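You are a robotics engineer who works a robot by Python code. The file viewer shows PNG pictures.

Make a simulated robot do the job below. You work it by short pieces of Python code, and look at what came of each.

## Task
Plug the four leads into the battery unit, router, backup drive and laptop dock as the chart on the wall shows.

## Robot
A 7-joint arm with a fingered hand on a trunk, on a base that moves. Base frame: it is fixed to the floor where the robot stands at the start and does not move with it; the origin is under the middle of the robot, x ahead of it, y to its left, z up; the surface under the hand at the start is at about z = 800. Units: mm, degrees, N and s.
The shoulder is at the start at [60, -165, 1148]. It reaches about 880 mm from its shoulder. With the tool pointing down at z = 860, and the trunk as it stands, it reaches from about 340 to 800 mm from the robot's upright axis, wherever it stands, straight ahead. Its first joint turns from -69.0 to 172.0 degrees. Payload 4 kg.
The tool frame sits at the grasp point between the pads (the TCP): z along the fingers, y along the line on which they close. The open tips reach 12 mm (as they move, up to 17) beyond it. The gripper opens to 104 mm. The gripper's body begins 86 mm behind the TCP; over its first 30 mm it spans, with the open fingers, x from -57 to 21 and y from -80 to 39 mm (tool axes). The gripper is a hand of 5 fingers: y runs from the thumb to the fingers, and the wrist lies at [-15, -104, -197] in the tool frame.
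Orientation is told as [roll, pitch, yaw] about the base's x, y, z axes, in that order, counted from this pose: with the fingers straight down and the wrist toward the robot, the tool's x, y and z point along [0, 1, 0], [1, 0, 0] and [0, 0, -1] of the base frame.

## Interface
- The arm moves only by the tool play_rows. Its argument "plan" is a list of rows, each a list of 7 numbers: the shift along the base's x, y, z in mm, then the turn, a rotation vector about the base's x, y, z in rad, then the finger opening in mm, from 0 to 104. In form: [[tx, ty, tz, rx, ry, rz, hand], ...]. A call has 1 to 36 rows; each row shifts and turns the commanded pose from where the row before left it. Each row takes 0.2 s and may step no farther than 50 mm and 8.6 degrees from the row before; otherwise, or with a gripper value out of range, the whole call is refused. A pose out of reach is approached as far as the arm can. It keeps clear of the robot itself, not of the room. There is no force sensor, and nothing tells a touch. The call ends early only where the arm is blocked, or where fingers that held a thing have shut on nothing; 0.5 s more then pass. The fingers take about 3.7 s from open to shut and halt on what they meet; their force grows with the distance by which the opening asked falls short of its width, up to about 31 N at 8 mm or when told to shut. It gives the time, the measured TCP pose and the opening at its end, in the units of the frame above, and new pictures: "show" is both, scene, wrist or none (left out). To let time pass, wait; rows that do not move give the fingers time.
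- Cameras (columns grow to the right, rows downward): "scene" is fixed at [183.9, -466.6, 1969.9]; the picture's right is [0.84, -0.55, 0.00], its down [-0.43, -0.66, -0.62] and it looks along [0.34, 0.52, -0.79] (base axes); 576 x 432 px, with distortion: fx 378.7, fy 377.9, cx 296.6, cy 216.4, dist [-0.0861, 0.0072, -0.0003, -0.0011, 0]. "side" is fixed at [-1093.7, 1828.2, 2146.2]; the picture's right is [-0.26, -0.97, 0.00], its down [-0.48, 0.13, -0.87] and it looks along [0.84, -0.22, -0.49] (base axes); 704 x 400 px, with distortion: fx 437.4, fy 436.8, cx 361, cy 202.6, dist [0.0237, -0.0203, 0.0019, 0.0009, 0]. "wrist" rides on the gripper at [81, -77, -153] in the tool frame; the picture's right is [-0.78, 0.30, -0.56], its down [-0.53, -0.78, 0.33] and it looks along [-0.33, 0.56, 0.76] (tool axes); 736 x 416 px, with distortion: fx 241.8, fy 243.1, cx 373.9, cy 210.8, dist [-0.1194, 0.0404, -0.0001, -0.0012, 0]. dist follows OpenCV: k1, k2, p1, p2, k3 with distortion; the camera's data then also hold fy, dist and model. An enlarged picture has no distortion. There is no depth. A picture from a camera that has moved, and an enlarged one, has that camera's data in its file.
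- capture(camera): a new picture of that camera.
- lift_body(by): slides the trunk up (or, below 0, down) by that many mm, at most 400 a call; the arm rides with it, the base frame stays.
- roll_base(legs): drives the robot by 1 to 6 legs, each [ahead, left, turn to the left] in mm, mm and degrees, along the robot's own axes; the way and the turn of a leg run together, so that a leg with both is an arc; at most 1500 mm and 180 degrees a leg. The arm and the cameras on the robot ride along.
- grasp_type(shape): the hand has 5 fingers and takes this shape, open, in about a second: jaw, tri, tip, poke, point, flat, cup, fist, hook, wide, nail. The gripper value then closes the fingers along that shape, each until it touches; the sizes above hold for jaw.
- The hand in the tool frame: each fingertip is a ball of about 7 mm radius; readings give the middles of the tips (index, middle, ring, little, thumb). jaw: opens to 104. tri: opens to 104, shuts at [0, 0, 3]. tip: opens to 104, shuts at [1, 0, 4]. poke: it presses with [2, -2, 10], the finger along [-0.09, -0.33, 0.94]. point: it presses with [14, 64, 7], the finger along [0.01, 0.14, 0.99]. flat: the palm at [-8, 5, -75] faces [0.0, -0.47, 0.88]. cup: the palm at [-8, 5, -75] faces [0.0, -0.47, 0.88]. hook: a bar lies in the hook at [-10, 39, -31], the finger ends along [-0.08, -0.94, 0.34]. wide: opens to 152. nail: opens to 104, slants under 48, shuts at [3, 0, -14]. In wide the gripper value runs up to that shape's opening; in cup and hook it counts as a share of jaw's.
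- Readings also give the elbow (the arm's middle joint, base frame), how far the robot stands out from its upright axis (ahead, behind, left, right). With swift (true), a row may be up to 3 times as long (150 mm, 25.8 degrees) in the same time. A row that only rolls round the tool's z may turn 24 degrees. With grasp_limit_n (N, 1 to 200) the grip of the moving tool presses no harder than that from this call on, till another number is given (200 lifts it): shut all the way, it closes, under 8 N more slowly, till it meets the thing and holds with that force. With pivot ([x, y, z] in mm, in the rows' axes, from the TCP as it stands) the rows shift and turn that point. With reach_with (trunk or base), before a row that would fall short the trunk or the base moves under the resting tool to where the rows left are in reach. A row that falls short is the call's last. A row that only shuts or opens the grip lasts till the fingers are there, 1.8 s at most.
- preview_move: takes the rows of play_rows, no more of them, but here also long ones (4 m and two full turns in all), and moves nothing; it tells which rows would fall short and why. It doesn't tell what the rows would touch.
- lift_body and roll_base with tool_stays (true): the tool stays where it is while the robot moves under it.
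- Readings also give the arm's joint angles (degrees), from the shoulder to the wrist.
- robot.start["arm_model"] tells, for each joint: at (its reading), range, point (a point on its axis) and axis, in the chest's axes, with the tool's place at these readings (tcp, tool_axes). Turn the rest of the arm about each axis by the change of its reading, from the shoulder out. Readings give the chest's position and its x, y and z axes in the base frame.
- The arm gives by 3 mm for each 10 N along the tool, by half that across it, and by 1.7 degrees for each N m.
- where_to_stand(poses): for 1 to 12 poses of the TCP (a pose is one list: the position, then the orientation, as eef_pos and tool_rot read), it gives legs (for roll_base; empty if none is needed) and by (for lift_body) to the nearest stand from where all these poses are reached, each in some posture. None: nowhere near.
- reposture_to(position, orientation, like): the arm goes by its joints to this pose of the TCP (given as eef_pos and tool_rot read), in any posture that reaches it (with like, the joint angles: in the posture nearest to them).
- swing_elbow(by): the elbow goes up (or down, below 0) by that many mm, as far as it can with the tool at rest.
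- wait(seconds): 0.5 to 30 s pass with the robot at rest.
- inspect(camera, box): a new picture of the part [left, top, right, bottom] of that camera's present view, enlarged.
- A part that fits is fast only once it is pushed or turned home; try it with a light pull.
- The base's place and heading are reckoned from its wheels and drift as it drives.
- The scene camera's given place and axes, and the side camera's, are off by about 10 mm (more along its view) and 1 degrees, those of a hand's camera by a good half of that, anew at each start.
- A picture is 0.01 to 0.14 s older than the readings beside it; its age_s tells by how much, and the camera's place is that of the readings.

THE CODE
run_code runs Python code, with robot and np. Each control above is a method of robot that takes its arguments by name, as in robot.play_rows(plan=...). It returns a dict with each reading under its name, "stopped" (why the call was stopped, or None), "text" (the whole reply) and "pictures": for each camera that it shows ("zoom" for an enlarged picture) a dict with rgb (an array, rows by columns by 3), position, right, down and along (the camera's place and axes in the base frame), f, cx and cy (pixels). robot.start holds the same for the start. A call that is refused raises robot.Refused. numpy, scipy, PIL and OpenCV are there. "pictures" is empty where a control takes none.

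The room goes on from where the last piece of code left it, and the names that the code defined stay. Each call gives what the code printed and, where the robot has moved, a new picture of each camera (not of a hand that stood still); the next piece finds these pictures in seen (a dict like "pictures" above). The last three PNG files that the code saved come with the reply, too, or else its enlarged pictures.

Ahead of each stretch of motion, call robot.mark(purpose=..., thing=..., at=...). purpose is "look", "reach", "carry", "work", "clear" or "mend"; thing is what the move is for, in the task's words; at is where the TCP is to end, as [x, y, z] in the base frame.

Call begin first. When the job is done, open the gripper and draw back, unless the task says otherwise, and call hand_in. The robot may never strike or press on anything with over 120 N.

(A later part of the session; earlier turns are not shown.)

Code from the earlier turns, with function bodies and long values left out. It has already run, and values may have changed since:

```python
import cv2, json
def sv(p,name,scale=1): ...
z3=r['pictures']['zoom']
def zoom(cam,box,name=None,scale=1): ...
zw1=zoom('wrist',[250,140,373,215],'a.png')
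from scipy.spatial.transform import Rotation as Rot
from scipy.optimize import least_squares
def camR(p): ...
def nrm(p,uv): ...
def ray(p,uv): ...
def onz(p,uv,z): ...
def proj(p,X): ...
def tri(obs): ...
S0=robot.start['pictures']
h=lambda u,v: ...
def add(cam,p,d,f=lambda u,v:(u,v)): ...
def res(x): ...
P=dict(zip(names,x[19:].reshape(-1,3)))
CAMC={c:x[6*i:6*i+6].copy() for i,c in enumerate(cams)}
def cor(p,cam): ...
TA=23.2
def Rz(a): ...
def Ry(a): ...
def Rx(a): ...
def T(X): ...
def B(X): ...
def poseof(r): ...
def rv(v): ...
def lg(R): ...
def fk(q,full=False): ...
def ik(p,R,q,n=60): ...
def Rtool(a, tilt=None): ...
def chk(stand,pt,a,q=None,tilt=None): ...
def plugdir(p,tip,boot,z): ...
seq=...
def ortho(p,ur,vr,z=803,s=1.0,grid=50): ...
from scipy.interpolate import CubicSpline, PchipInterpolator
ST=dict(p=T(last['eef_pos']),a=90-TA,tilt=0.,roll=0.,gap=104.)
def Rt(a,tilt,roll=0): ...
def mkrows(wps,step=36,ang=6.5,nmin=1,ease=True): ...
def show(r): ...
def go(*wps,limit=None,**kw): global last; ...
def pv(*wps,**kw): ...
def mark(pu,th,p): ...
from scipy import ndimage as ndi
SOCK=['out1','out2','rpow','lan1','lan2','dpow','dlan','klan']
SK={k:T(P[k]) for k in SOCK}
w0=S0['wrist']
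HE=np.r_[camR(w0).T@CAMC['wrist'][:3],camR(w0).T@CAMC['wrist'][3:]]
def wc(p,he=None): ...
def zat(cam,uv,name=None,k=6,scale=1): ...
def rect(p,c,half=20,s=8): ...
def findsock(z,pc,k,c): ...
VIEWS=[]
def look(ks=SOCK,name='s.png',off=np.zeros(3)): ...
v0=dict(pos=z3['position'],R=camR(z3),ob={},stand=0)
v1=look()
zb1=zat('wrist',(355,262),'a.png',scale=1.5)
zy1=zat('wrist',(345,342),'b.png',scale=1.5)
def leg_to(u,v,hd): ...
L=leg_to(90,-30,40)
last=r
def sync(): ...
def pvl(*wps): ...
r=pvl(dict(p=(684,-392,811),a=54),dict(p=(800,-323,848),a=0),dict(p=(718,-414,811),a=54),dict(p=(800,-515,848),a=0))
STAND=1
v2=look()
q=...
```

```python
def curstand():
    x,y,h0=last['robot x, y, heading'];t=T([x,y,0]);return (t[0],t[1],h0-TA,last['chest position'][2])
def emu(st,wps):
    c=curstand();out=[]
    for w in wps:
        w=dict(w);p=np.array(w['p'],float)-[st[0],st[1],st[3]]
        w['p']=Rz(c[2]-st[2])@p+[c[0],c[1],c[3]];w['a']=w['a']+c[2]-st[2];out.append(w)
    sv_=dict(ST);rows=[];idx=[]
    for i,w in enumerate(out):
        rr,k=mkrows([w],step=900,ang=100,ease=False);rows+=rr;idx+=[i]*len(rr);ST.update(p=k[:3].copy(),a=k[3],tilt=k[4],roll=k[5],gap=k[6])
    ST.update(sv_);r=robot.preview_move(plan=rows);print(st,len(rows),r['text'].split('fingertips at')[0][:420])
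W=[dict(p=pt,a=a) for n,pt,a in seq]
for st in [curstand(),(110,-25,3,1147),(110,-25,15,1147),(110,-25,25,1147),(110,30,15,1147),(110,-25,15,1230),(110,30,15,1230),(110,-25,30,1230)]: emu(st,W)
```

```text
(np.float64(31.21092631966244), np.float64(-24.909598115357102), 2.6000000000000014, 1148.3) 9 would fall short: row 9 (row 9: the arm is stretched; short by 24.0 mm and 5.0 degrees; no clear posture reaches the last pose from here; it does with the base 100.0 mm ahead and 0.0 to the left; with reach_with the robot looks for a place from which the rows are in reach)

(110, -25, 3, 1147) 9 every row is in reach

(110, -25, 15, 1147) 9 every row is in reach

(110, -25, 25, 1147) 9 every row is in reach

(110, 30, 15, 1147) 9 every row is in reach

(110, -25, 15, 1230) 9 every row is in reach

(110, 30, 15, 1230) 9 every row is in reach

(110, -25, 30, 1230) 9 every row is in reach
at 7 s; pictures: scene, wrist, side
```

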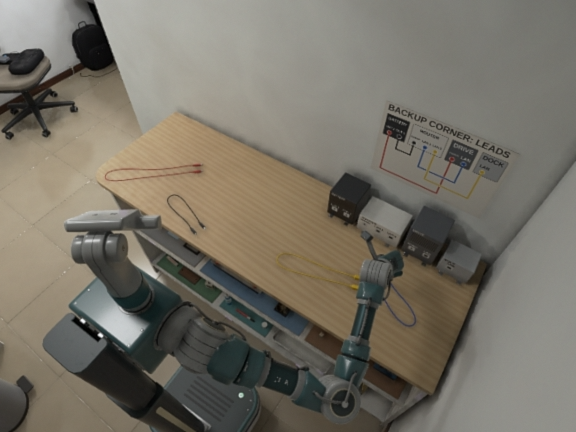

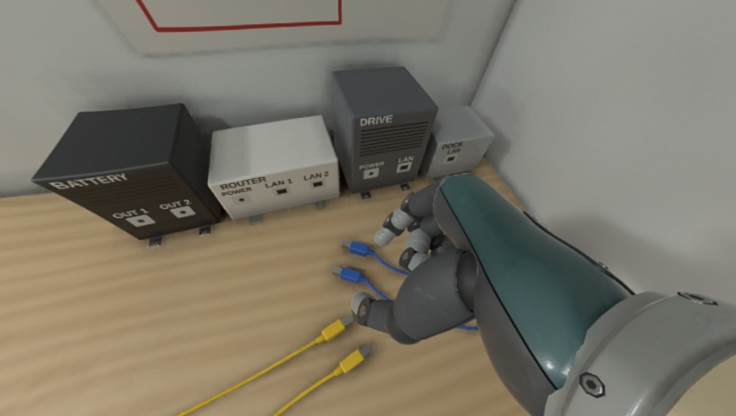

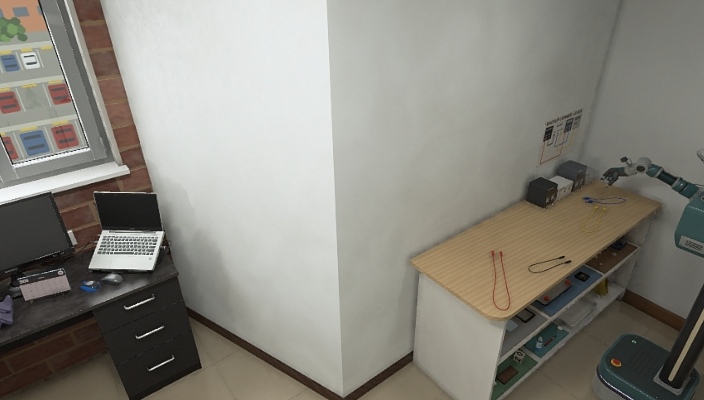

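```python
mark('reach','blue lead plug',(684,-391,811))
r=robot.roll_base(legs=[leg_to(112,-30,16)],tool_stays=True);last=r;print(r['text'])
r=robot.lift_body(by=65,tool_stays=True);last=r;show(r);print(curstand())
sync();print(ST)
```

```text
t: 11.2
eef_pos: [751.1, -97.3, 948.3]
tool_rot: [30.2, 0.3, -11.9]
finger_gap: 40.7
shape: tip
fingertips: [[-0.3, 27.8, 3.9], [-8.9, -3.9, -46.6], [-24.5, -7.0, -54.2], [-37.1, -7.4, -61.9], [-0.8, -28.4, 4.1]]
joint angles: [-28.3, 52.8, 50.7, 117.7, 55.0, -72.6, 57.7]
elbow: [380.3, -337.1, 969.8]
trunk travel left (down, up): [-644.0, 266.0]
robot x, y, heading: [112.7, 20.9, 39.2]
stands out: [450.0, 240.0, 240.0, 571.0]
chest position: [118.4, 13.6, 1149.4]
chest axes: [[0.7724, 0.6351, -0.0008], [-0.6351, 0.7724, 0.0037], [0.003, -0.0024, 1.0]]
t 12.7 stop None | tcpT [ 652.22 -386.92  948.3 ] err [1.69 0.91 0.5 ] rerr [0.12 0.16 0.6 ] gap 40.7 
  q [-29.2, 47.5, 43.8, 115.1, 49.7, -64.1, 55.3] elbow [ 194. -446. 1014.] chest z 1214.3 tips [-0.3, 27.8, 3.9] [-0.8, -28.4, 4.1]
(np.float64(111.59671738570566), np.float64(-25.200449772473124), 16.000000000000004, 1214.3)
{'p': array([ 652.22, -386.92,  948.3 ]), 'a': np.float64(54.99999999999999), 'tilt': np.float64(30.20000000000001), 'roll': np.float64(0.4000000000000133), 'gap': np.float64(40.0)}
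at 13 s; pictures: scene, wrist, side
```

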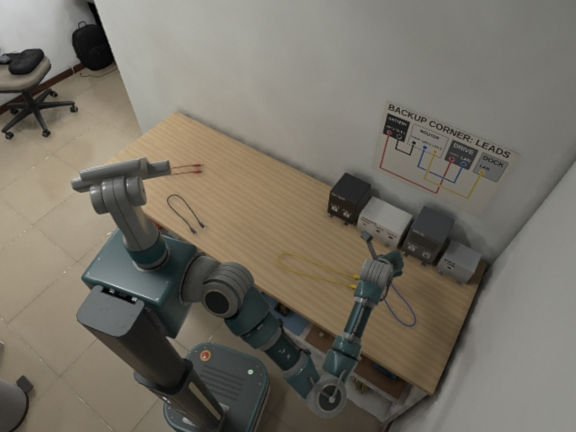

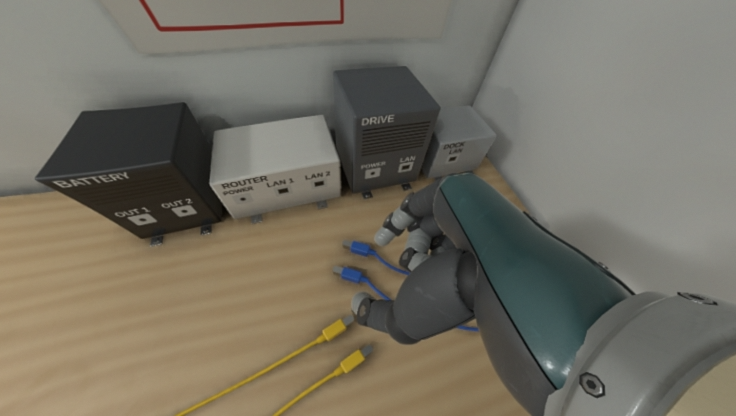

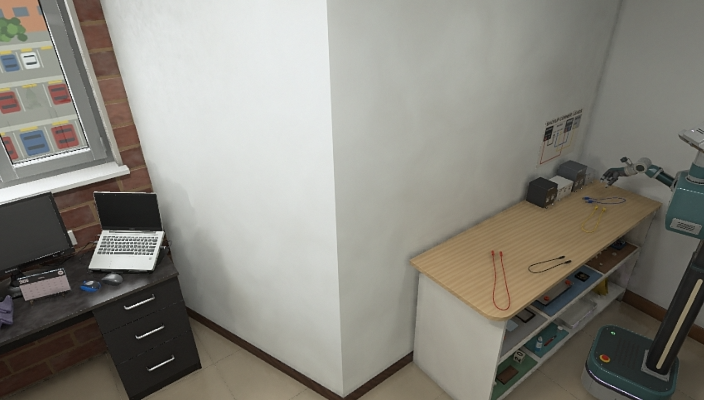

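```python
OFF=np.zeros(3)
def Tv(X): return np.array(X)@Rz(TA)
def Bv(X): return np.array(X,float)@Rz(TA).T
def T(X): return Tv(X)+OFF
def B(X): return Bv(np.array(X,float)-OFF)
def mkrows(wps,step=36,ang=6.5,nmin=1,ease=True):
    cur=np.r_[ST['p'],ST['a'],ST['tilt'],ST['roll'],ST['gap']];K=[cur]
    for w in wps:
        k=K[-1].copy()
        if 'p' in w:k[:3]=w['p']
        for i,n in enumerate(['a','tilt','roll','gap']):
            if n in w:k[3+i]=w[n]
        K.append(k)
    K=np.array(K);cost=lambda D:np.maximum(np.linalg.norm(D[:,:3],axis=1)/step,np.linalg.norm(D[:,3:6],axis=1)/ang)+1e-6
    s=np.r_[0,np.cumsum(cost(np.diff(K,axis=0)))];f=PchipInterpolator(s,K)
    ss=np.linspace(0,s[-1],400);L=np.r_[0,np.cumsum(cost(np.diff(f(ss),axis=0)))]
    n=max(nmin,1)
    while True:
        wt=np.ones(n)
        if ease and n>=3: wt[0]=.5;wt[-1]=.35
        if ease and n>=6: wt[1]=.85;wt[-2]=.7
        if wt.sum()>=L[-1]:break
        n+=1
    Q=f(np.interp(np.r_[0,np.cumsum(wt)]/wt.sum()*L[-1],L,ss));rows=[]
    for a,b in zip(Q[:-1],Q[1:]):
        rows.append([float(v) for v in np.r_[Bv(b[:3]-a[:3]),lg(Rt(*b[3:6])@Rt(*a[3:6]).T),np.clip(b[6],0,104)].round(6)])
    return rows,K[-1]
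def show(r):
    p,R=poseof(r);Rc=Rt(ST['a'],ST['tilt'],ST['roll'])
    print('t',r['t'],'stop',r['stopped'],'| tcpT',T(p),'err',T(p)-ST['p'],'rerr',np.degrees(Tv(lg(R@Rc.T))),'gap',r['finger_gap'],'\n  q',r['joint angles'],'elbow',T(r['elbow']).round(),'chest z',r['chest position'][2],'tips',r['fingertips'][0],r['fingertips'][4])
def rect(p,c,half=20,s=8):
    g=(np.arange(2*half*s)-(half*s-.5))/s;V,Z=np.meshgrid(-g,-g)
    X=B(np.stack([np.full_like(V,c[0]),c[1]+V,c[2]+Z],-1).reshape(-1,3))
    Xc=(X-p['position'])@camR(p);mx=Xc[:,0]/Xc[:,2]*p['f']+p['cx'];my=Xc[:,1]/Xc[:,2]*p['f']+p['cy']
    return cv2.remap(p['rgb'],mx.reshape(V.shape).astype('f4'),my.reshape(V.shape).astype('f4'),cv2.INTER_CUBIC,borderValue=(255,0,255)),V,Z
VIEWS=VIEWS[:2]
# rough new stand: the tool has stayed
TA=23.2+1.0; OFF=np.zeros(3); OFF=np.array([649.4,-392.5,0])-T(last['eef_pos']);OFF[2]=0;OFF+=[-1.5,-1,0]
STAND=1
v2=look();VIEWS.append(v2)
zb2=zat('wrist',(355,262),'a.png',scale=2); zy2=zat('wrist',(345,342),'b.png',scale=2)
```

```text
out1 0.95 d [0.   0.87 3.3 ] size [6.68 6.67]
out2 0.95 d [0.   1.9  2.65] size [6.68 6.67]
rpow 0.96 d [0.   2.19 1.66] size [6.72 6.73]
lan1 0.94 d [0.   2.44 0.71] size [12.86  8.89]
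lan2 0.94 d [0.   2.32 0.3 ] size [12.9   8.93]
dpow 0.96 d [ 0.    1.32 -0.85] size [6.84 6.78]
dlan 0.95 d [ 0.    1.01 -1.41] size [13.    8.98]
klan 0.95 d [ 0.   -1.27 -2.4 ] size [13.08  8.96]
at 13 s; pictures: s.png, a.png, b.png
```

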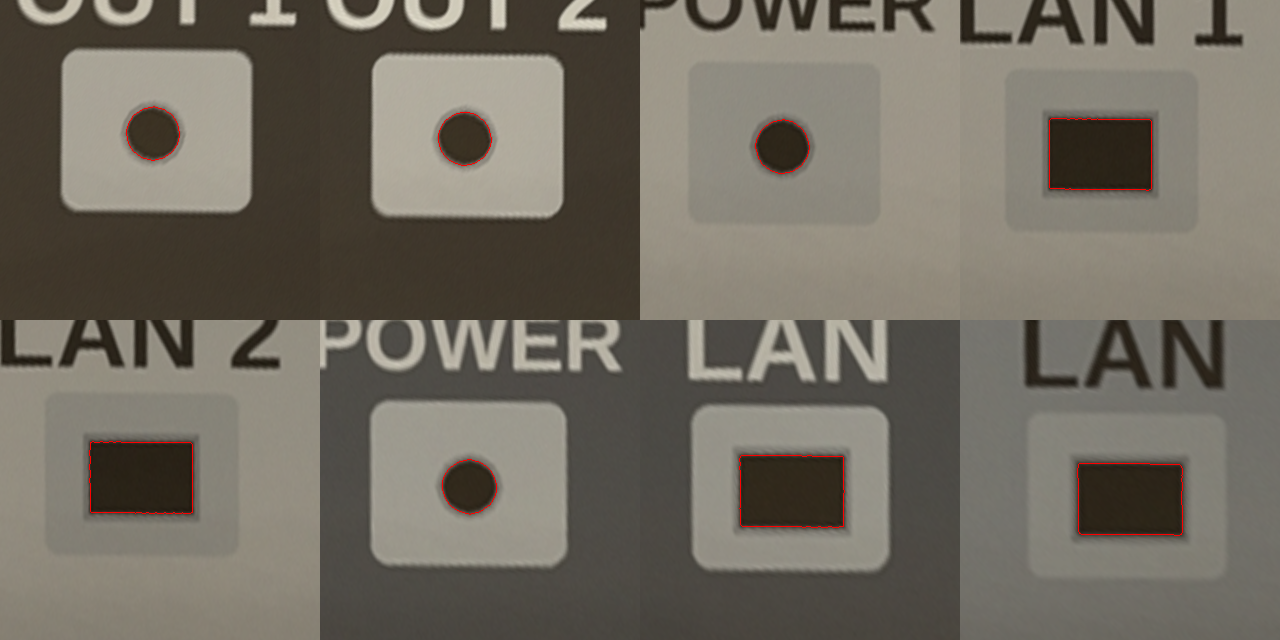

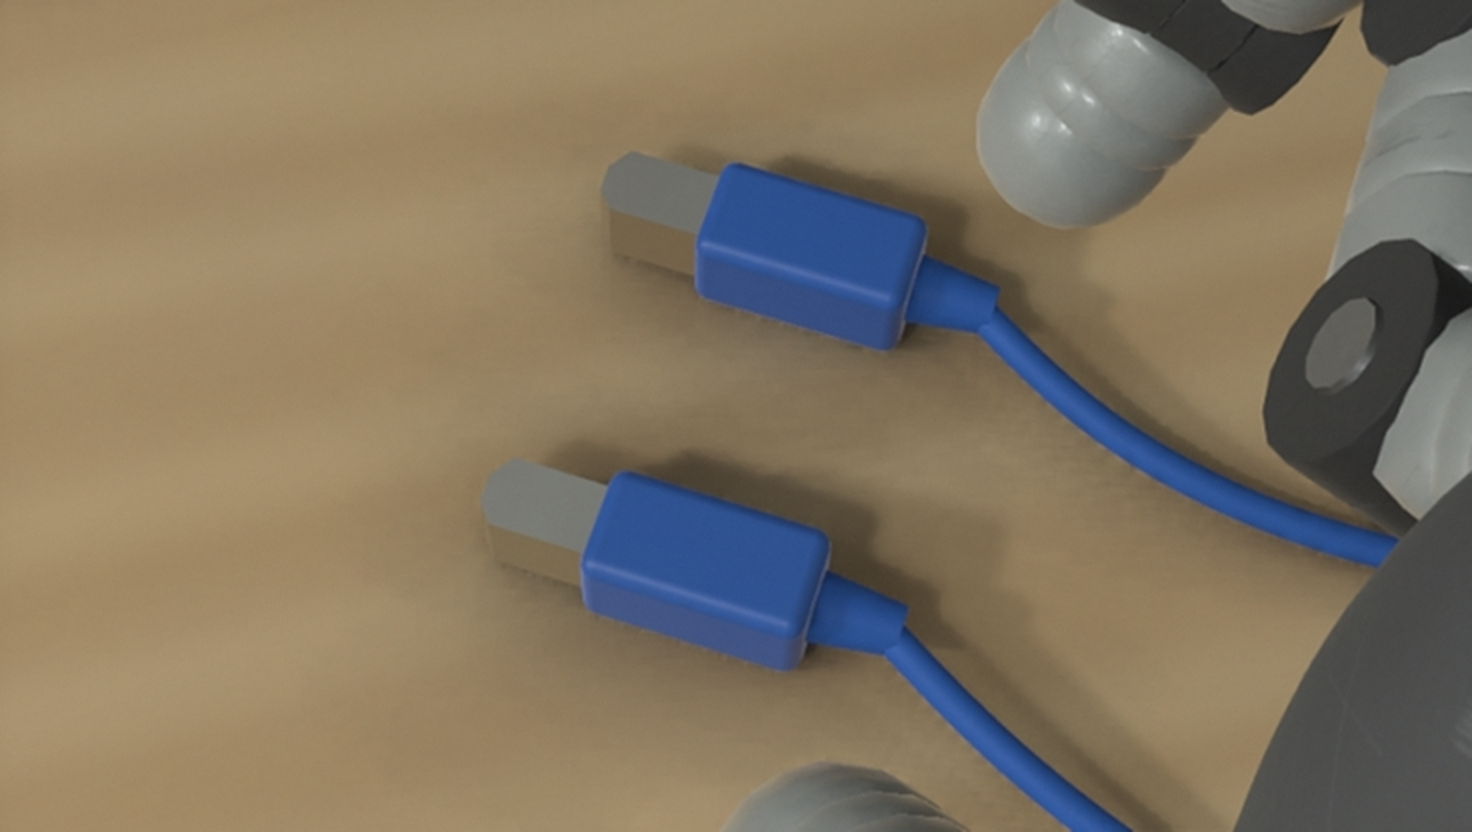

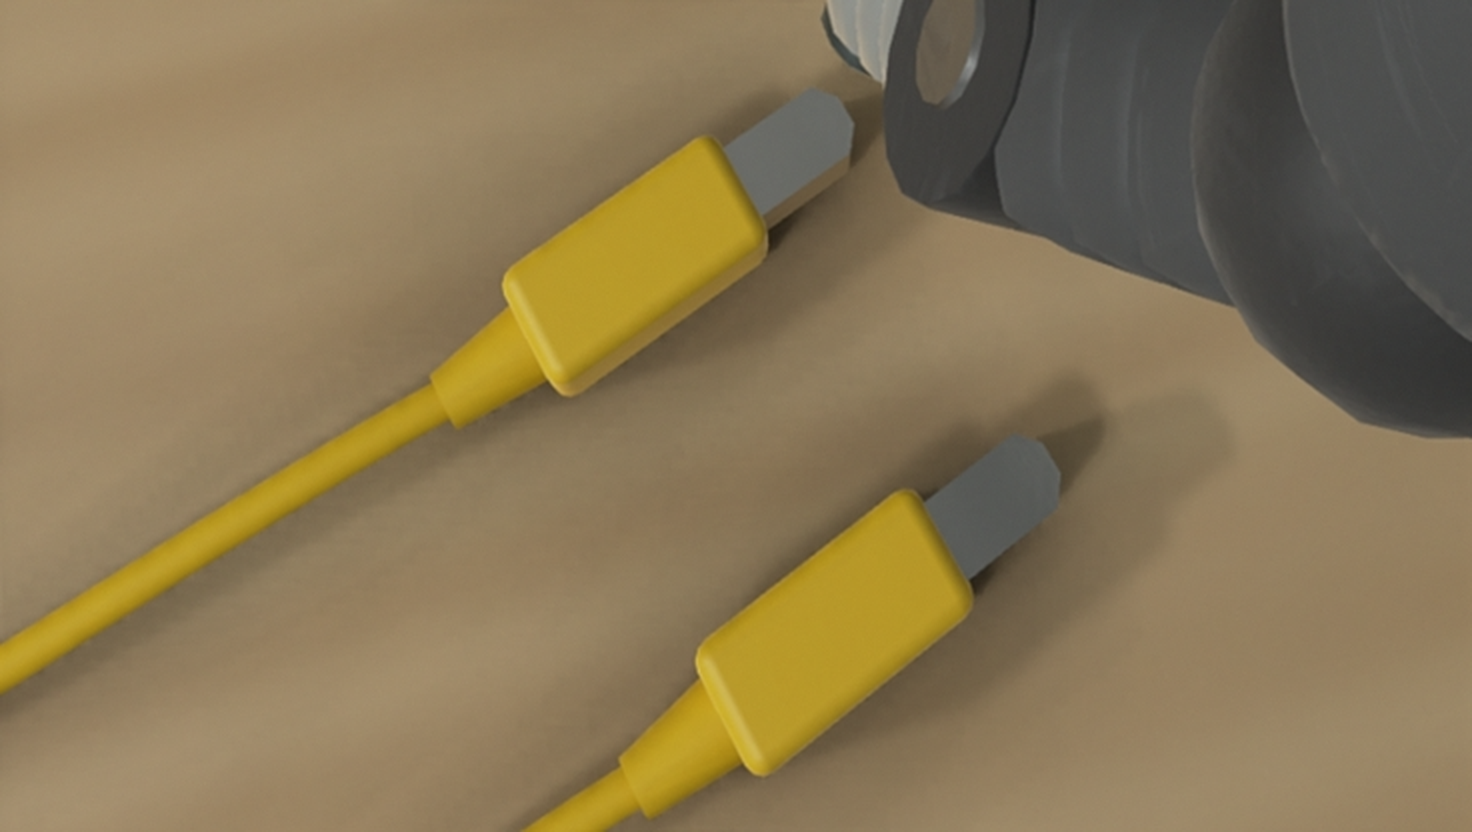

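```python
import itertools
sph=np.array([[np.cos(a)*np.cos(b),np.sin(a)*np.cos(b),np.sin(b)] for a in np.linspace(0,np.pi/2,4) for b in np.linspace(0,np.pi/2,4)])
SG=np.array(list(itertools.product([1,-1],repeat=3)))
ang_=np.linspace(0,2*np.pi,32,endpoint=False)
def ring(x,r): return np.c_[np.full(32,x),r*np.cos(ang_),r*np.sin(ang_)]
DIM={'lan':np.array([26,15,12.5,1.5, 14,11.7,8,2.5,6.5,8, 10,4.2,3.0])}
def model(kind,d=None):
    d=DIM[kind] if d is None else d
    if kind=='lan':
        L,W,H,r,Ln,Wn,Hn,lt,Wt,Ht,Lb,r1,r2=d
        body=((np.array([L/2-r,W/2-r,H/2-r])+r*sph)[None]*SG[:,None]).reshape(-1,3)+[-L/2,0,0]
        nose=np.array([[x,sy*w/2,sz*h_/2] for x,w,h_ in [(0,Wn,Hn),(Ln-lt,Wn,Hn),(Ln,Wt,Ht)] for sy in (1,-1) for sz in (1,-1)])
    else:
        L,D,r,Ln,Dn,lt,Dt,Lb,r1,r2=d
        body=np.vstack([ring(-r+r*np.sin(a),D/2-r+r*np.cos(a)) for a in np.linspace(0,np.pi/2,3)]+[ring(-L+r-r*np.sin(a),D/2-r+r*np.cos(a)) for a in np.linspace(0,np.pi/2,3)])
        nose=np.vstack([ring(0,Dn/2),ring(Ln-lt,Dn/2),ring(Ln,Dt/2)])
    return [body,nose,np.vstack([ring(-L,r1),ring(-L-Lb,r2)])]
def camT(z):
    c=wc(z);return dict(rgb=z['rgb'],o=T(c['position']),R=Rz(-TA)@camR(c),f=z['f'],c=np.array([z['cx'],z['cy']]))
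def pj(c,X):
    Y=(X-c['o'])@c['R'];return Y[...,:2]/Y[...,2:]*c['f']+c['c']
def bp(c,uv,z):
    d=c['R']@np.r_[(np.array(uv)-c['c'])/c['f'],1];return c['o']+d*(z-c['o'][2])/d[2]
def PR(ps): return Rot.from_euler('ZYX',[ps[3],-ps[4],ps[5]],degrees=True).as_matrix()  # yaw, nose-up pitch, roll
def edges(c,kind,ps,d,rng,col,mask=None):
    parts=model(kind,d);R=PR(ps);U=[pj(c,p@R.T+ps[:3]).astype('f4') for p in parts]
    Hs=[cv2.convexHull(u,returnPoints=False).ravel() for u in U]
    if 'sm' not in c: c['sm']=cv2.GaussianBlur(c['rgb'].astype('f4'),(0,0),.8)
    S=[]
    for k,(u,H) in enumerate(zip(U,Hs)):
        cen=u[H].mean(0);E=[(i,j,1) for i,j in zip(H,np.roll(H,-1))]
        if kind=='lan' and k==1:
            oc=(c['o']-ps[:3])@R;top=[0,4,8,10,6,2] if oc[2]>0 else [1,5,9,11,7,3];hs={frozenset(e[:2]) for e in E}
            E+=[(i,j,0) for i,j in zip(top,top[1:]) if frozenset((i,j)) not in hs]
        acc=0
        for i,j,sil in E:
            e=u[j]-u[i];l=float(np.linalg.norm(e))
            if l<1e-3: continue
            n=np.array([e[1],-e[0]])/l;n*=np.sign(n@(u[i]-cen))
            while acc<l:
                t=acc/l;acc+=2.5;x=u[i]+t*e
                if any(m!=k and cv2.pointPolygonTest(U[m][Hs[m]],(float(x[0]),float(x[1])),True)>-3 for m in range(3)): continue
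                if mask is not None and mask(x): continue
                S.append((k,i,j,t,*x,*n))
            acc-=l
    S=np.array(S);ts=np.arange(-rng-3,rng+3.01,.25);Q=(S[:,None,4:6]+ts[None,:,None]*S[:,None,6:8]).astype('f4')
    pr=cv2.remap(c['sm'],Q[...,0],Q[...,1],cv2.INTER_LINEAR,borderMode=cv2.BORDER_REPLICATE)
    g=np.linalg.norm(pr[:,16:-8]-pr[:,8:-16],axis=2);ins=pr[:,2:-22];outs=pr[:,22:-2];tt=ts[12:-12]
    def iscol(a):
        r_,g_,b_=a[...,0],a[...,1],a[...,2]
        return {'blue':b_>r_*1.25+5,'yellow':(b_<.47*g_)&(r_>60),'red':r_>1.7*g_,'black':(a.max(-1)<95)&(r_<1.3*b_+6)}[col]
    okc=np.where((S[:,0]!=1)[:,None],iscol(ins)&~iscol(outs),~iscol(ins)|(col=='black'))
    sc_=g*okc*np.exp(-.5*(tt/(rng*.9))**2);b=sc_.argmax(1);gm=sc_.max(1)
    ok=(gm>7)&(b>0)&(b<len(tt)-1)
    S[:,4:6]+=tt[b][:,None]*S[:,6:8]
    return S[ok]
def eres(c,kind,ps,d,S):
    parts=model(kind,d);o=np.cumsum([0]+[len(p) for p in parts]);V=np.vstack(parts);k=o[S[:,0].astype(int)]
    X=V[k+S[:,1].astype(int)]*(1-S[:,3:4])+V[k+S[:,2].astype(int)]*S[:,3:4]
    return ((pj(c,X@PR(ps).T+ps[:3])-S[:,4:6])*S[:,6:8]).sum(1)
def fit(c,kind,col,ps,sig,rngs=(14,9,5,3,2,2),mask=None,prior=None):
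    ps=np.array(ps,float);p0=ps.copy() if prior is None else np.array(prior,float)
    for rng in rngs:
        S=edges(c,kind,ps,None,rng,col,mask)
        s=least_squares(lambda x:np.r_[(lambda e:np.sign(e)*np.sqrt(np.log1p((e/(rng/4))**2))*(rng/4)/.7)(eres(c,kind,x,None,S)),(x-p0)/sig],ps);ps=s.x
    e=eres(c,kind,ps,None,S);c['S']=S
    return ps,len(S),round(float(np.median(abs(e))),2),np.sqrt(np.diag(np.linalg.inv(s.jac.T@s.jac)))
def draw(c,items,sc=2,crop=None):
    im=cv2.resize(c['rgb'],None,fx=sc,fy=sc,interpolation=cv2.INTER_CUBIC);al=[]
    for kind,ps in items:
        for k,p in enumerate(model(kind)):
            u=(pj(c,p@PR(ps).T+ps[:3])+.5)*sc-.5;al.append(u)
            cv2.polylines(im,[(cv2.convexHull(u.astype('f4'))*16).astype('i4')],True,(0,255,0),1,cv2.LINE_AA,4)
            if kind=='lan' and k==1: cv2.polylines(im,[(u[[0,4,8,10,6,2]]*16).astype('i4')],False,(255,0,0),1,cv2.LINE_AA,4)
    if crop:
        m=np.vstack(al);m=(m.min(0)+m.max(0))/2;x=int(np.clip(m[0]-crop[0]/2,0,im.shape[1]-crop[0]));y=int(np.clip(m[1]-crop[1]/2,0,im.shape[0]-crop[1]));im=im[y:y+crop[1],x:x+crop[0]]
    return im
def init(c,tip,boot,z,kind='lan'):
    a=bp(c,tip,z);b=bp(c,boot,z);d=(a-b)/np.linalg.norm(a-b);m=model(kind);x1=m[1][:,0].max();x0=m[2][:,0].min()
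    return np.r_[(a+b)/2-d*(x1+x0)/2,np.degrees(np.arctan2(d[1],d[0])),0,0]
STD={0:[23.2,0,0],1:[TA,OFF[0],OFF[1]]}
def use(s):
    global TA,OFF
    TA=STD[s][0];OFF=np.array([STD[s][1],STD[s][2],0.])
FLAT=np.array([20,20,.01,20,.01,.01])
IT=[]
for vi,st,z,s_,L_ in [(0,0,zw1,1,dict(A=((323,113),(414,199)),B=((384,60),(469,143)),y1=((332,266),(197,270)),y2=((355,366),(218,376)))),
   (1,0,zb1,1.5,dict(A=((358,388),(662,475)),B=((447,155),(730,235)))),(1,0,zy1,1.5,dict(y1=((620,95),(326,308)),y2=((778,350),(471,597)))),
   (2,1,zb2,2,dict(A=((493,508),(898,630)),B=((610,200),(990,310)))),(2,1,zy2,2,dict(y1=((843,120),(445,402)),y2=((1050,462),(634,788))))]:
    use(st);c=camT(z)
    for n,(t,b) in L_.items():
        col='blue' if n in 'AB' else 'yellow';ps,*inf=fit(c,'lan',col,init(c,t,b,806.5),FLAT);print(vi,n,ps,inf[:2]);IT.append(dict(vi=vi,st=st,z=z,n=n,c=c,ps=ps,col=col))
def fitdims(IT,kind,sg):
    for rng in (4,3,2):
        Ss=[edges(i['c'],kind,i['ps'],None,rng,i['col'],i.get('mask')) for i in IT];d0=DIM[kind].copy();nd=len(d0)
        def f(x):
            r=[]
            for k,(i,S) in enumerate(zip(IT,Ss)):
                ps=i['ps'].copy();ps[[0,1,3]]=x[nd+3*k:nd+3*k+3];r.append(eres(i['c'],kind,ps,x[:nd],S))
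            return np.r_[np.concatenate(r),(x[:nd]-d0)/sg]
        s=least_squares(f,np.r_[d0,np.concatenate([i['ps'][[0,1,3]] for i in IT])],loss='cauchy',f_scale=.5,max_nfev=15)
        DIM[kind]=s.x[:nd]
        for k,i in enumerate(IT): i['ps'][[0,1,3]]=s.x[nd+3*k:nd+3*k+3]
    print(DIM[kind],np.median(abs(s.fun)))
fitdims(IT,'lan',2.)
sv(np.vstack([np.hstack([draw(i['c'],[('lan',i['ps'])],2,(480,380)) for i in IT[k:k+3]]) for k in (0,9)]),'a.png')
```

```text
0 A [ 693.94 -376.87  806.5    56.61    0.     -0.  ] [117, 0.29]
0 B [ 727.82 -399.51  806.5    56.55    0.      0.  ] [119, 0.27]
0 y1 [ 631.74 -361.7   806.5   -72.41   -0.      0.  ] [106, 0.46]
0 y2 [ 591.74 -373.84  806.5   -75.32   -0.      0.  ] [110, 0.35]
1 A [ 650.85 -400.75  806.5    60.05   -0.      0.  ] [19, 0.37]
1 B [ 699.03 -437.18  806.5    40.21    0.      0.  ] [75, 0.44]
1 y1 [ 608.39 -387.04  806.5   -77.57   -0.     -0.  ] [7, 0.15]
numpy/_core/fromnumeric.py:3860: RuntimeWarning: Mean of empty slice.
  return _methods._mean(a, axis=axis, dtype=dtype,
numpy/_core/_methods.py:144: RuntimeWarning: invalid value encountered in scalar divide
  ret = ret.dtype.type(ret / rcount)
1 y2 [ 553.39 -402.13  806.5   -77.53    0.      0.  ] [0, nan]
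2 A [ 611.37 -420.32  806.5    16.01   -0.     -0.  ] [40, 0.57]
2 B [ 667.77 -476.75  806.5    41.64   -0.     -0.  ] [43, 0.27]
2 y1 [ 591.06 -417.74  806.5  -112.46   -0.      0.  ] [35, 0.73]
2 y2 [ 515.8  -432.89  806.5   -81.16    0.      0.  ] [0, nan]
[26.34 13.53 14.97  2.45 12.65 10.94  8.53  2.79  5.61 11.33 10.01  4.14  2.88] 0.21212513596822535
at 13 s; pictures: a.png
```

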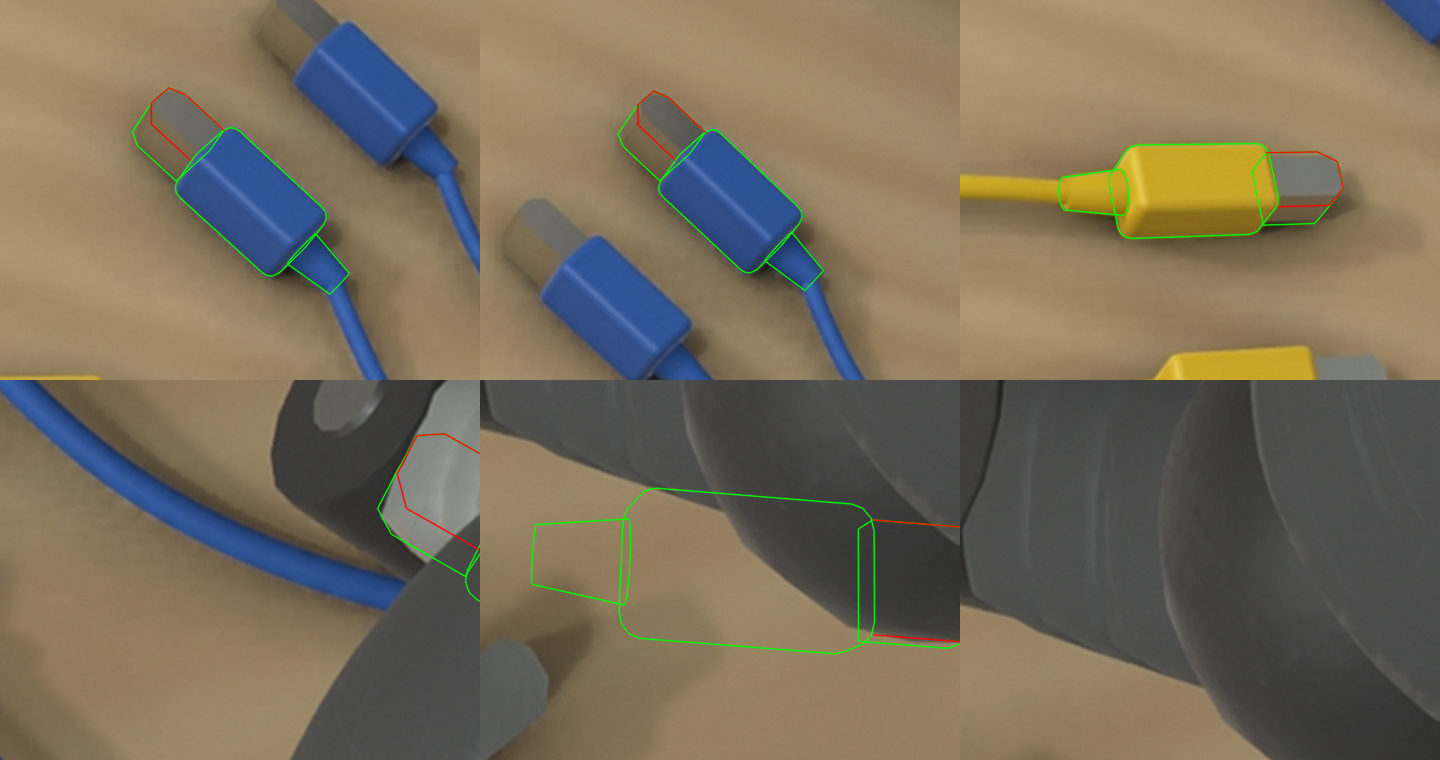

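```python
DIM['lan']=np.array([26,15,13,1.5, 13.5,11.7,8,2.5,6.5,8, 10,4.2,2.9])
IT=[]
for vi,st,z,s_,L_ in [(0,0,zw1,1,dict(A=((323,113),(414,199)),B=((384,60),(469,143)),y1=((332,266),(197,270)),y2=((355,366),(218,376)))),
   (1,0,zb1,1.5,dict(A=((358,388),(662,475)),B=((447,155),(730,235)))),(1,0,zy1,1.5,dict(y1=((620,95),(326,308)),y2=((778,350),(471,597)))),
   (2,1,zb2,2,dict(A=((493,508),(898,630)),B=((610,200),(990,310)))),(2,1,zy2,2,dict(y1=((843,120),(445,402)),y2=((1050,462),(634,788))))]:
    use(st);c=camT(z)
    for n,(t,b) in L_.items():
        col='blue' if n in 'AB' else 'yellow';ps,*inf=fit(c,'lan',col,init(c,np.array(t)/s_,np.array(b)/s_,806.5),FLAT);print(vi,n,ps,inf[:2]);IT.append(dict(vi=vi,st=st,z=z,n=n,c=c,ps=ps,col=col))
fitdims(IT,'lan',1.)
sv(np.vstack([np.hstack([draw(i['c'],[('lan',i['ps'])],2,(480,400)) for i in IT[k:k+3]]) for k in (0,9)]),'a.png')
def cen(ps,x=-13): return ps[:3]+PR(ps)[:,0]*x
for i in IT: VIEWS[i['vi']]['ob'][i['n']]=nrm(i['z'],pj(i['c'],cen(i['ps'])))[0]
LM={i['n']:cen(i['ps']) for i in IT}
ZS=845.5;ZP=806.5
def ba(verbose=True,sp=.25,sr=.06):
    global HE,ZS,ZP
    sts=sorted(STD);ln=sorted(LM);nv=len(VIEWS)
    x0=np.r_[HE,ZS,ZP,np.concatenate([STD[s] for s in sts]),np.concatenate([SK[k] for k in SOCK]+[LM[k] for k in ln]),np.concatenate([v.get('d',np.zeros(6)) for v in VIEWS])]
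    def un(x):
        a=8+3*len(sts);b=a+3*(8+len(ln))
        return x[:6],x[6],x[7],dict(zip(sts,x[8:a].reshape(-1,3))),dict(zip(SOCK+ln,x[a:b].reshape(-1,3))),x[b:].reshape(-1,6)
    def f(x):
        he,zs,zp,sd,pts,dv=un(x);r=[];Rh=rv(np.radians(he[3:]));RS={s:rv([0,0,-np.radians(sd[s][0])]) for s in sts}
        for v,d in zip(VIEWS,dv):
            s=sd[v['stand']];Rs=RS[v['stand']];o=Rs@(v['pos']+v['R']@he[:3])+[s[1],s[2],0]+d[:3];R=rv(np.radians(d[3:]))@Rs@v['R']@Rh
            if v['ob']:
                Y=(np.array([pts[k] for k in v['ob']])-o)@R
                r.append(((Y[:,:2]/Y[:,2:]-np.array(list(v['ob'].values()))[:,:2])*1400/.5).ravel())
        n=sum(len(a) for a in r);f.n=n
        r+=[(dv[:,:3]/sp).ravel(),(dv[:,3:]/sr).ravel(),he[:3]/4,he[3:]/.5,[(pts['lan1'][1]+323)/.01]]
        r+=[[(pts[k][0]-819)/.1,(pts[k][2]-zs)/.1] for k in SOCK]+[[(pts[k][2]-zp)/.15] for k in ln if k[0] in 'ABy']
        return np.concatenate(r)
    s=least_squares(f,x0,loss='soft_l1',x_scale='jac',max_nfev=25);he,zs,zp,sd,pts,dv=un(s.x);sg=np.sqrt(np.diag(np.linalg.pinv(s.jac.T@s.jac)))
    pB=B(ST['p']);aB=ST['a']+TA
    HE=he.copy();ZS=zs;ZP=zp
    for k in sts: STD[k]=list(sd[k])
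    for k in SOCK: SK[k]=pts[k].copy()
    for k in ln: LM[k]=pts[k].copy()
    for v,d in zip(VIEWS,dv): v['d']=d.copy()
    use(STAND);ST['p']=T(pB);ST['a']=aB-TA
    print('cost',round(s.cost,1),'px',round(.5*np.sqrt(np.mean(s.fun[:f.n]**2)),2),'HE',HE,sg[:6],'zs,zp',s.x[6:8],sg[6:8],'stand',np.array(STD[STAND]),'last d',dv[-1])
    if verbose: print({k:pts[k].round(1).tolist() for k in pts});print(dv)
use(1);sync();ba();print(STD,ST)
```

```text
0 A [ 693.91 -376.76  806.5    56.72    0.     -0.  ] [120, 0.5]
0 B [ 727.86 -399.39  806.5    56.71    0.      0.  ] [117, 0.44]
0 y1 [ 631.87 -361.7   806.5   -72.3    -0.      0.  ] [91, 0.26]
0 y2 [ 591.81 -374.14  806.5   -75.37   -0.      0.  ] [107, 0.4]
1 A [ 695.67 -374.57  806.5    53.77    0.      0.  ] [127, 0.26]
1 B [ 729.38 -397.03  806.5    54.33    0.     -0.  ] [130, 0.32]
1 y1 [ 632.51 -358.45  806.5   -71.6    -0.     -0.  ] [156, 0.28]
1 y2 [ 591.16 -370.47  806.5   -76.29   -0.      0.  ] [142, 0.5]
2 A [ 693.84 -374.58  806.5    53.52    0.     -0.  ] [129, 0.28]
2 B [ 727.51 -397.44  806.5    54.06    0.     -0.  ] [134, 0.29]
2 y1 [ 630.61 -357.93  806.5   -72.07   -0.     -0.  ] [161, 0.47]
2 y2 [ 589.1  -369.76  806.5   -76.62   -0.      0.  ] [143, 0.51]
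[26.38 13.28 14.88  2.11 13.18  8.24 11.82  2.11  3.35 10.15 10.05  4.21  2.97] 0.11121878618173306
cost 92.9 px 1.6 HE [-1.91 -2.19  0.36  0.12  0.06  0.02] [2.99 3.85 3.79 0.33 0.29 0.4 ] zs,zp [845.47 806.98] [3.78 3.94] stand [24.19  2.85  4.41] last d [ 0.21 -0.25 -1.29 -0.11 -0.    0.24]
{'out1': [819.1, -135.9, 845.4], 'out2': [819.1, -187.5, 845.5], 'rpow': [819.0, -265.2, 845.5], 'lan1': [818.9, -323.0, 845.4], 'lan2': [819.0, -373.3, 845.5], 'dpow': [819.0, -456.4, 845.5], 'dlan': [818.9, -512.7, 845.4], 'klan': [819.0, -602.4, 845.4], 'A': [686.0, -385.3, 807.0], 'B': [719.9, -407.9, 807.0], 'y1': [626.3, -347.4, 807.0], 'y2': [587.5, -358.6, 807.0]}
[[-0.1   0.62  0.31  0.19 -0.05 -0.08]
 [-0.54 -0.08  0.15 -0.07  0.04 -0.11]
 [ 0.21 -0.25 -1.29 -0.11 -0.    0.24]]
{0: [np.float64(23.217591717358413), np.float64(-0.5907985952143247), np.float64(0.3090205318943488)], 1: [np.float64(24.193651257308705), np.float64(2.845495945041581), np.float64(4.413160465176382)]} {'p': array([ 648.25, -393.76,  948.3 ]), 'a': np.float64(54.0063487426913), 'tilt': np.float64(30.20000000000001), 'roll': np.float64(0.4000000000000006), 'gap': np.float64(40.0)}
at 13 s; pictures: a.png
```

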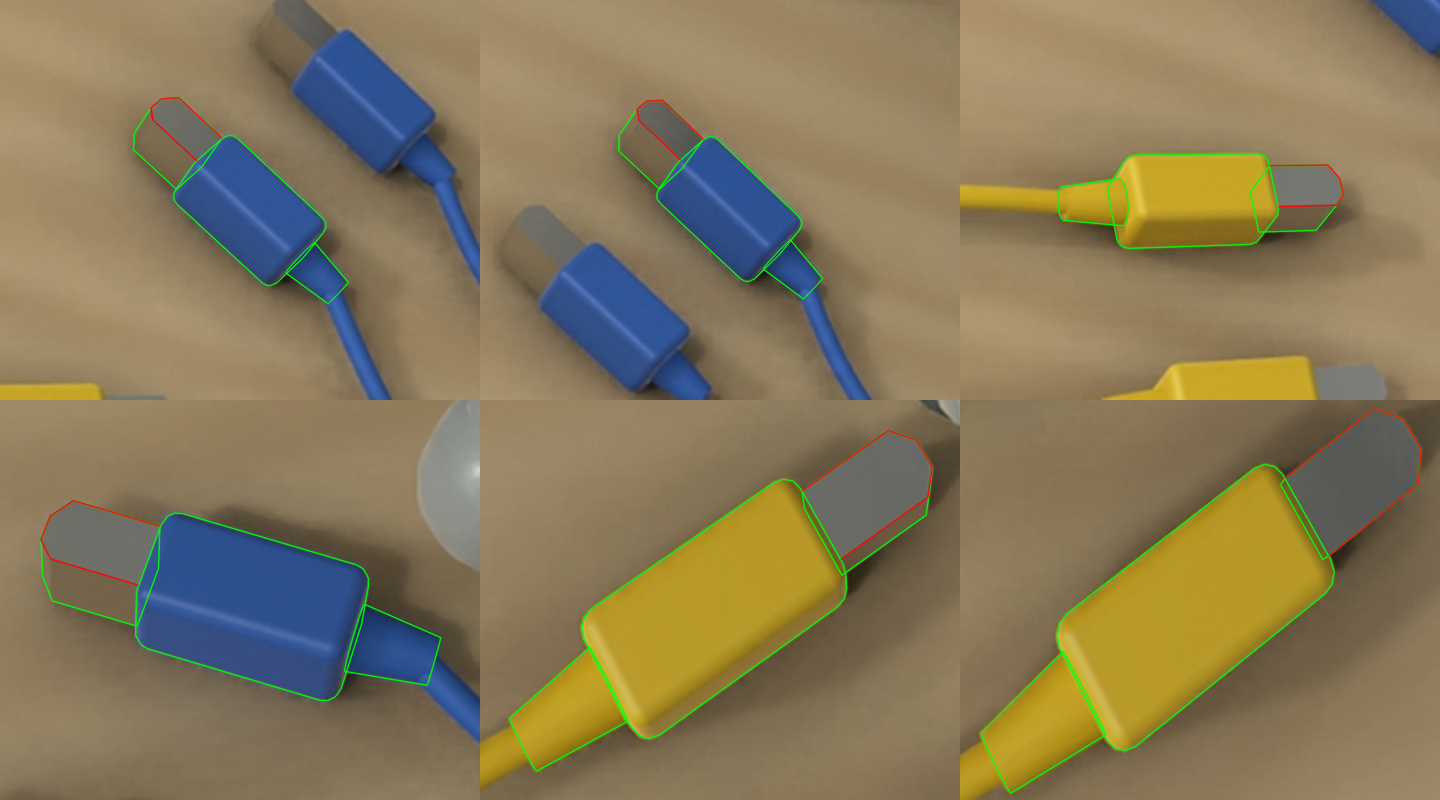

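```python
p=robot.capture(camera='wrist')['pictures']['wrist']
ims=[]
for k in ['lan1','dlan','out2']:
    z=zat('wrist',proj(wc(p),B(SK[k]))[0]);u=proj(wc(z),B(SK[k]))[0].astype(int)
    im=z['rgb'][u[1]-60:u[1]+60,u[0]-60:u[0]+60];ims.append(cv2.resize((255*(im/255.)**.6).astype('u1'),None,fx=4,fy=4,interpolation=cv2.INTER_CUBIC))
sv(np.hstack(ims),'a.png')
z=zat('side',(590,203));u=proj(cor(z,'side'),[770,-80,807])[0].astype(int);sv(z['rgb'][u[1]-50:u[1]+70,u[0]-70:u[0]+130],'b.png',7)
sv((255*(zb2['rgb'][50:350,220:520]/255.)**.8).astype('u1'),'c.png',4)
```

```text
at 13 s; pictures: a.png, b.png, c.png
```

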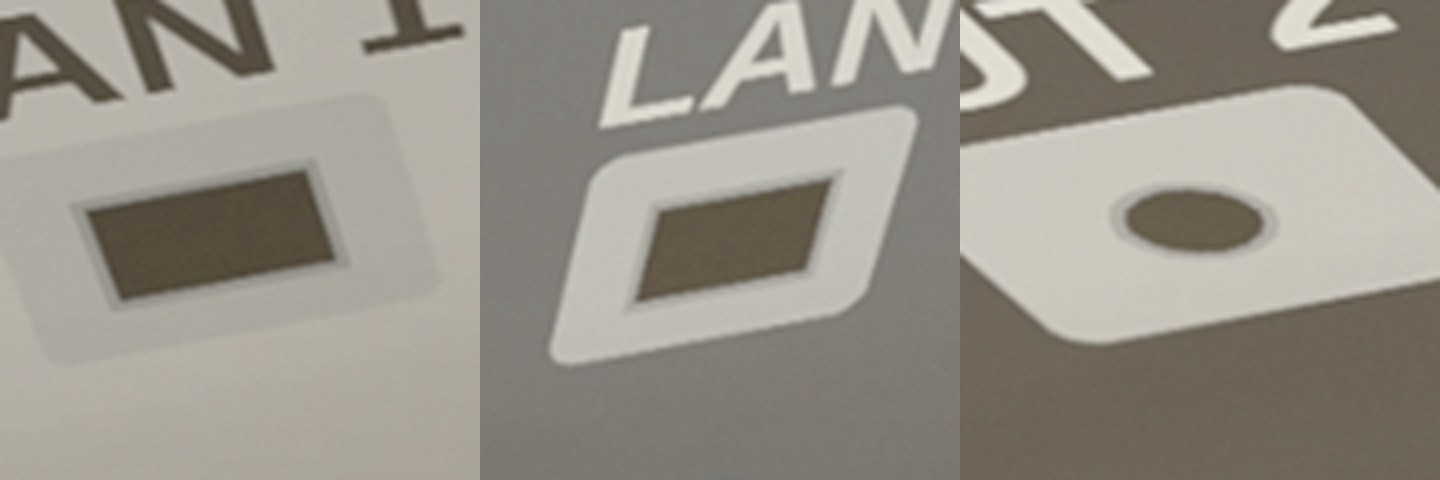

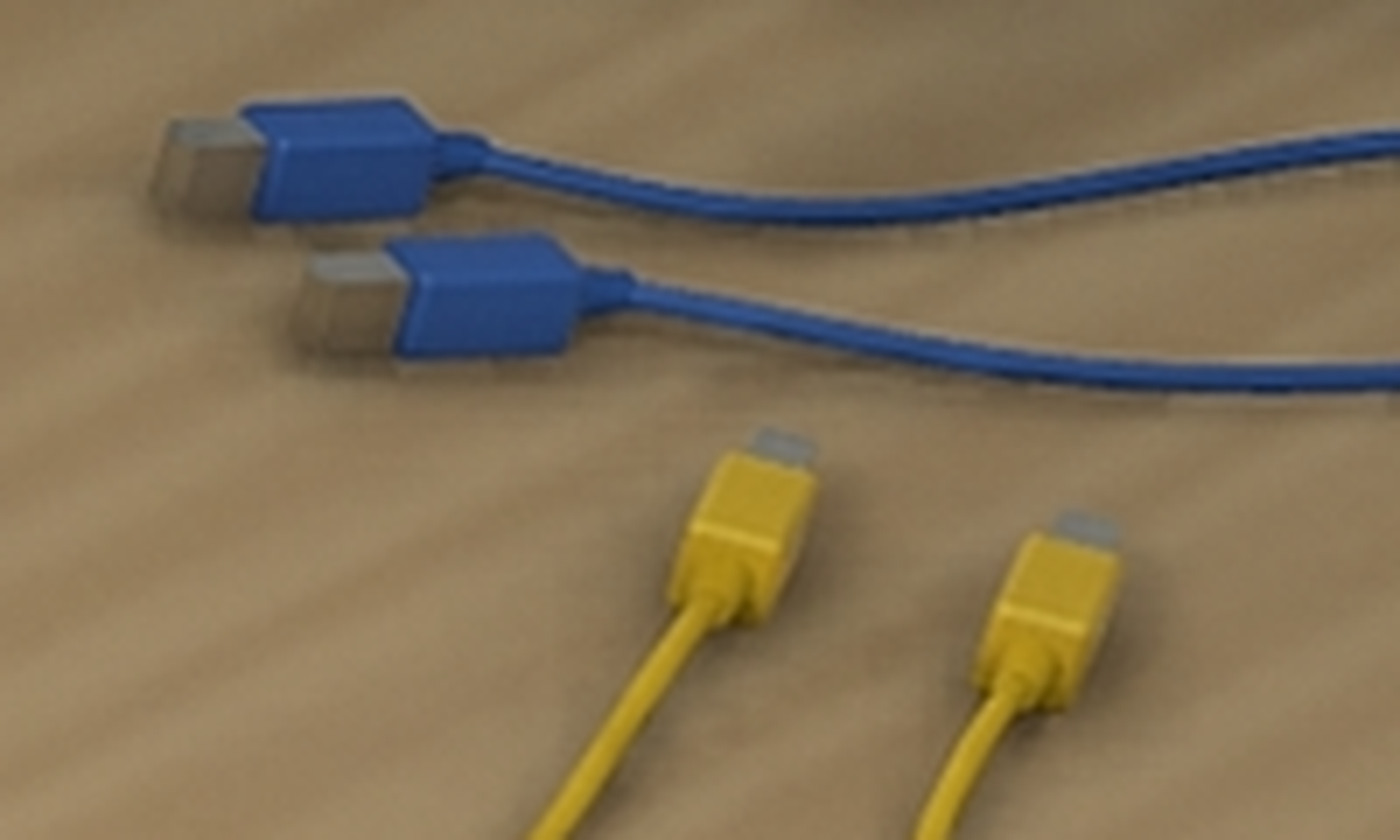

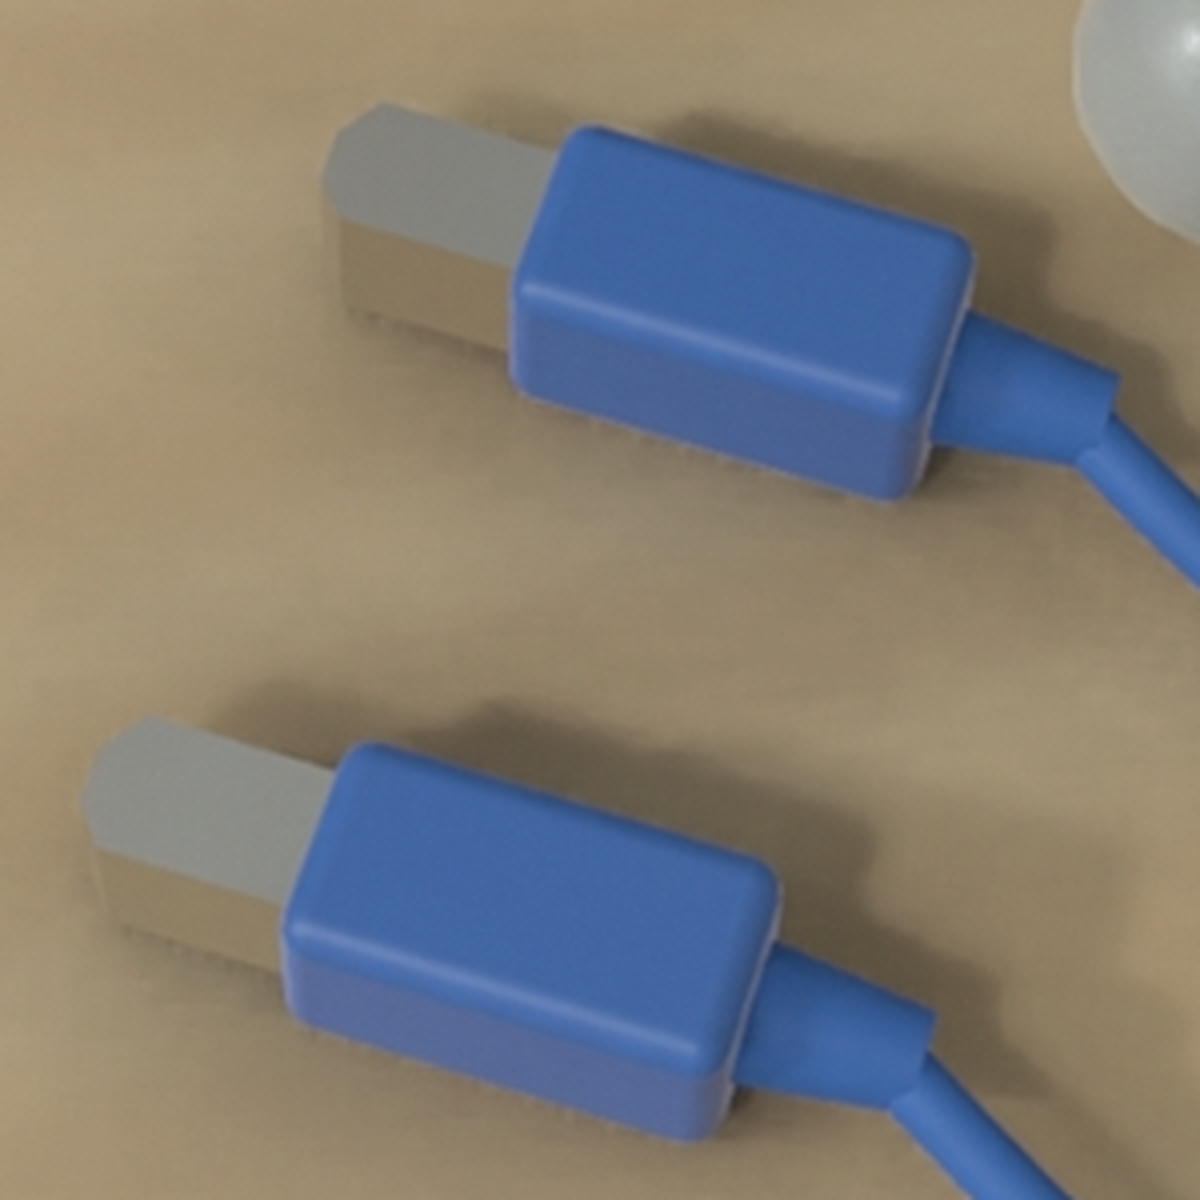

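```python
ba(False);ba()
p,R=poseof(last)
uv=proj(cor(seen['side'],'side'),p+[0,0,30])[0];z=zat('side',uv);u=proj(cor(z,'side'),p+[0,0,30])[0].astype(int);sv(z['rgb'][u[1]-80:u[1]+60,u[0]-70:u[0]+130],'a.png',6)
z=zoom('wrist',[335,190,445,335],'b.png',2)
print(z['f'],[proj(wc(z),p+R@np.array(t))[0]*2 for t in last['fingertips']])
print([proj(z,p+R@np.array(t))[0]*2 for t in last['fingertips']])
```

```text
cost 6.1 px 0.13 HE [ 3.31 -2.22 -1.9   0.16 -0.18 -0.2 ] [2.46 3.1  4.08 0.17 0.16 0.29] zs,zp [849.41 812.71] [2.96 2.71] stand [24.08  5.93  4.09] last d [ 0.   -0.   -0.45 -0.01  0.06  0.  ]
cost 6.1 px 0.13 HE [ 3.31 -2.22 -1.9   0.16 -0.18 -0.2 ] [2.46 3.1  4.08 0.17 0.16 0.29] zs,zp [849.41 812.71] [2.95 2.71] stand [24.08  5.93  4.09] last d [ 0.    0.   -0.45 -0.01  0.06  0.  ]
{'out1': [819.0, -137.6, 849.4], 'out2': [819.0, -189.4, 849.4], 'rpow': [819.0, -267.1, 849.4], 'lan1': [819.0, -323.0, 849.4], 'lan2': [819.0, -374.9, 849.4], 'dpow': [819.0, -457.8, 849.4], 'dlan': [819.0, -513.8, 849.4], 'klan': [819.0, -602.8, 849.4], 'A': [685.8, -387.0, 812.7], 'B': [719.4, -409.4, 812.7], 'y1': [626.6, -349.7, 812.7], 'y2': [588.1, -360.9, 812.7]}
[[ 0.02  0.02  0.01  0.01 -0.02 -0.03]
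 [-0.02 -0.02  0.4  -0.   -0.06  0.04]
 [ 0.    0.   -0.45 -0.01  0.06  0.  ]]
672.5 [array([670.53, 221.81]), array([898.95, 363.63]), array([1037.79,  439.52]), array([1166.37,  483.48]), array([551.42, 571.26])]
[array([688.42, 204.52]), array([927.33, 342.41]), array([1068.3 ,  418.28]), array([1198.67,  461.96]), array([573.12, 555.47])]
at 13 s; pictures: a.png, b.png
```

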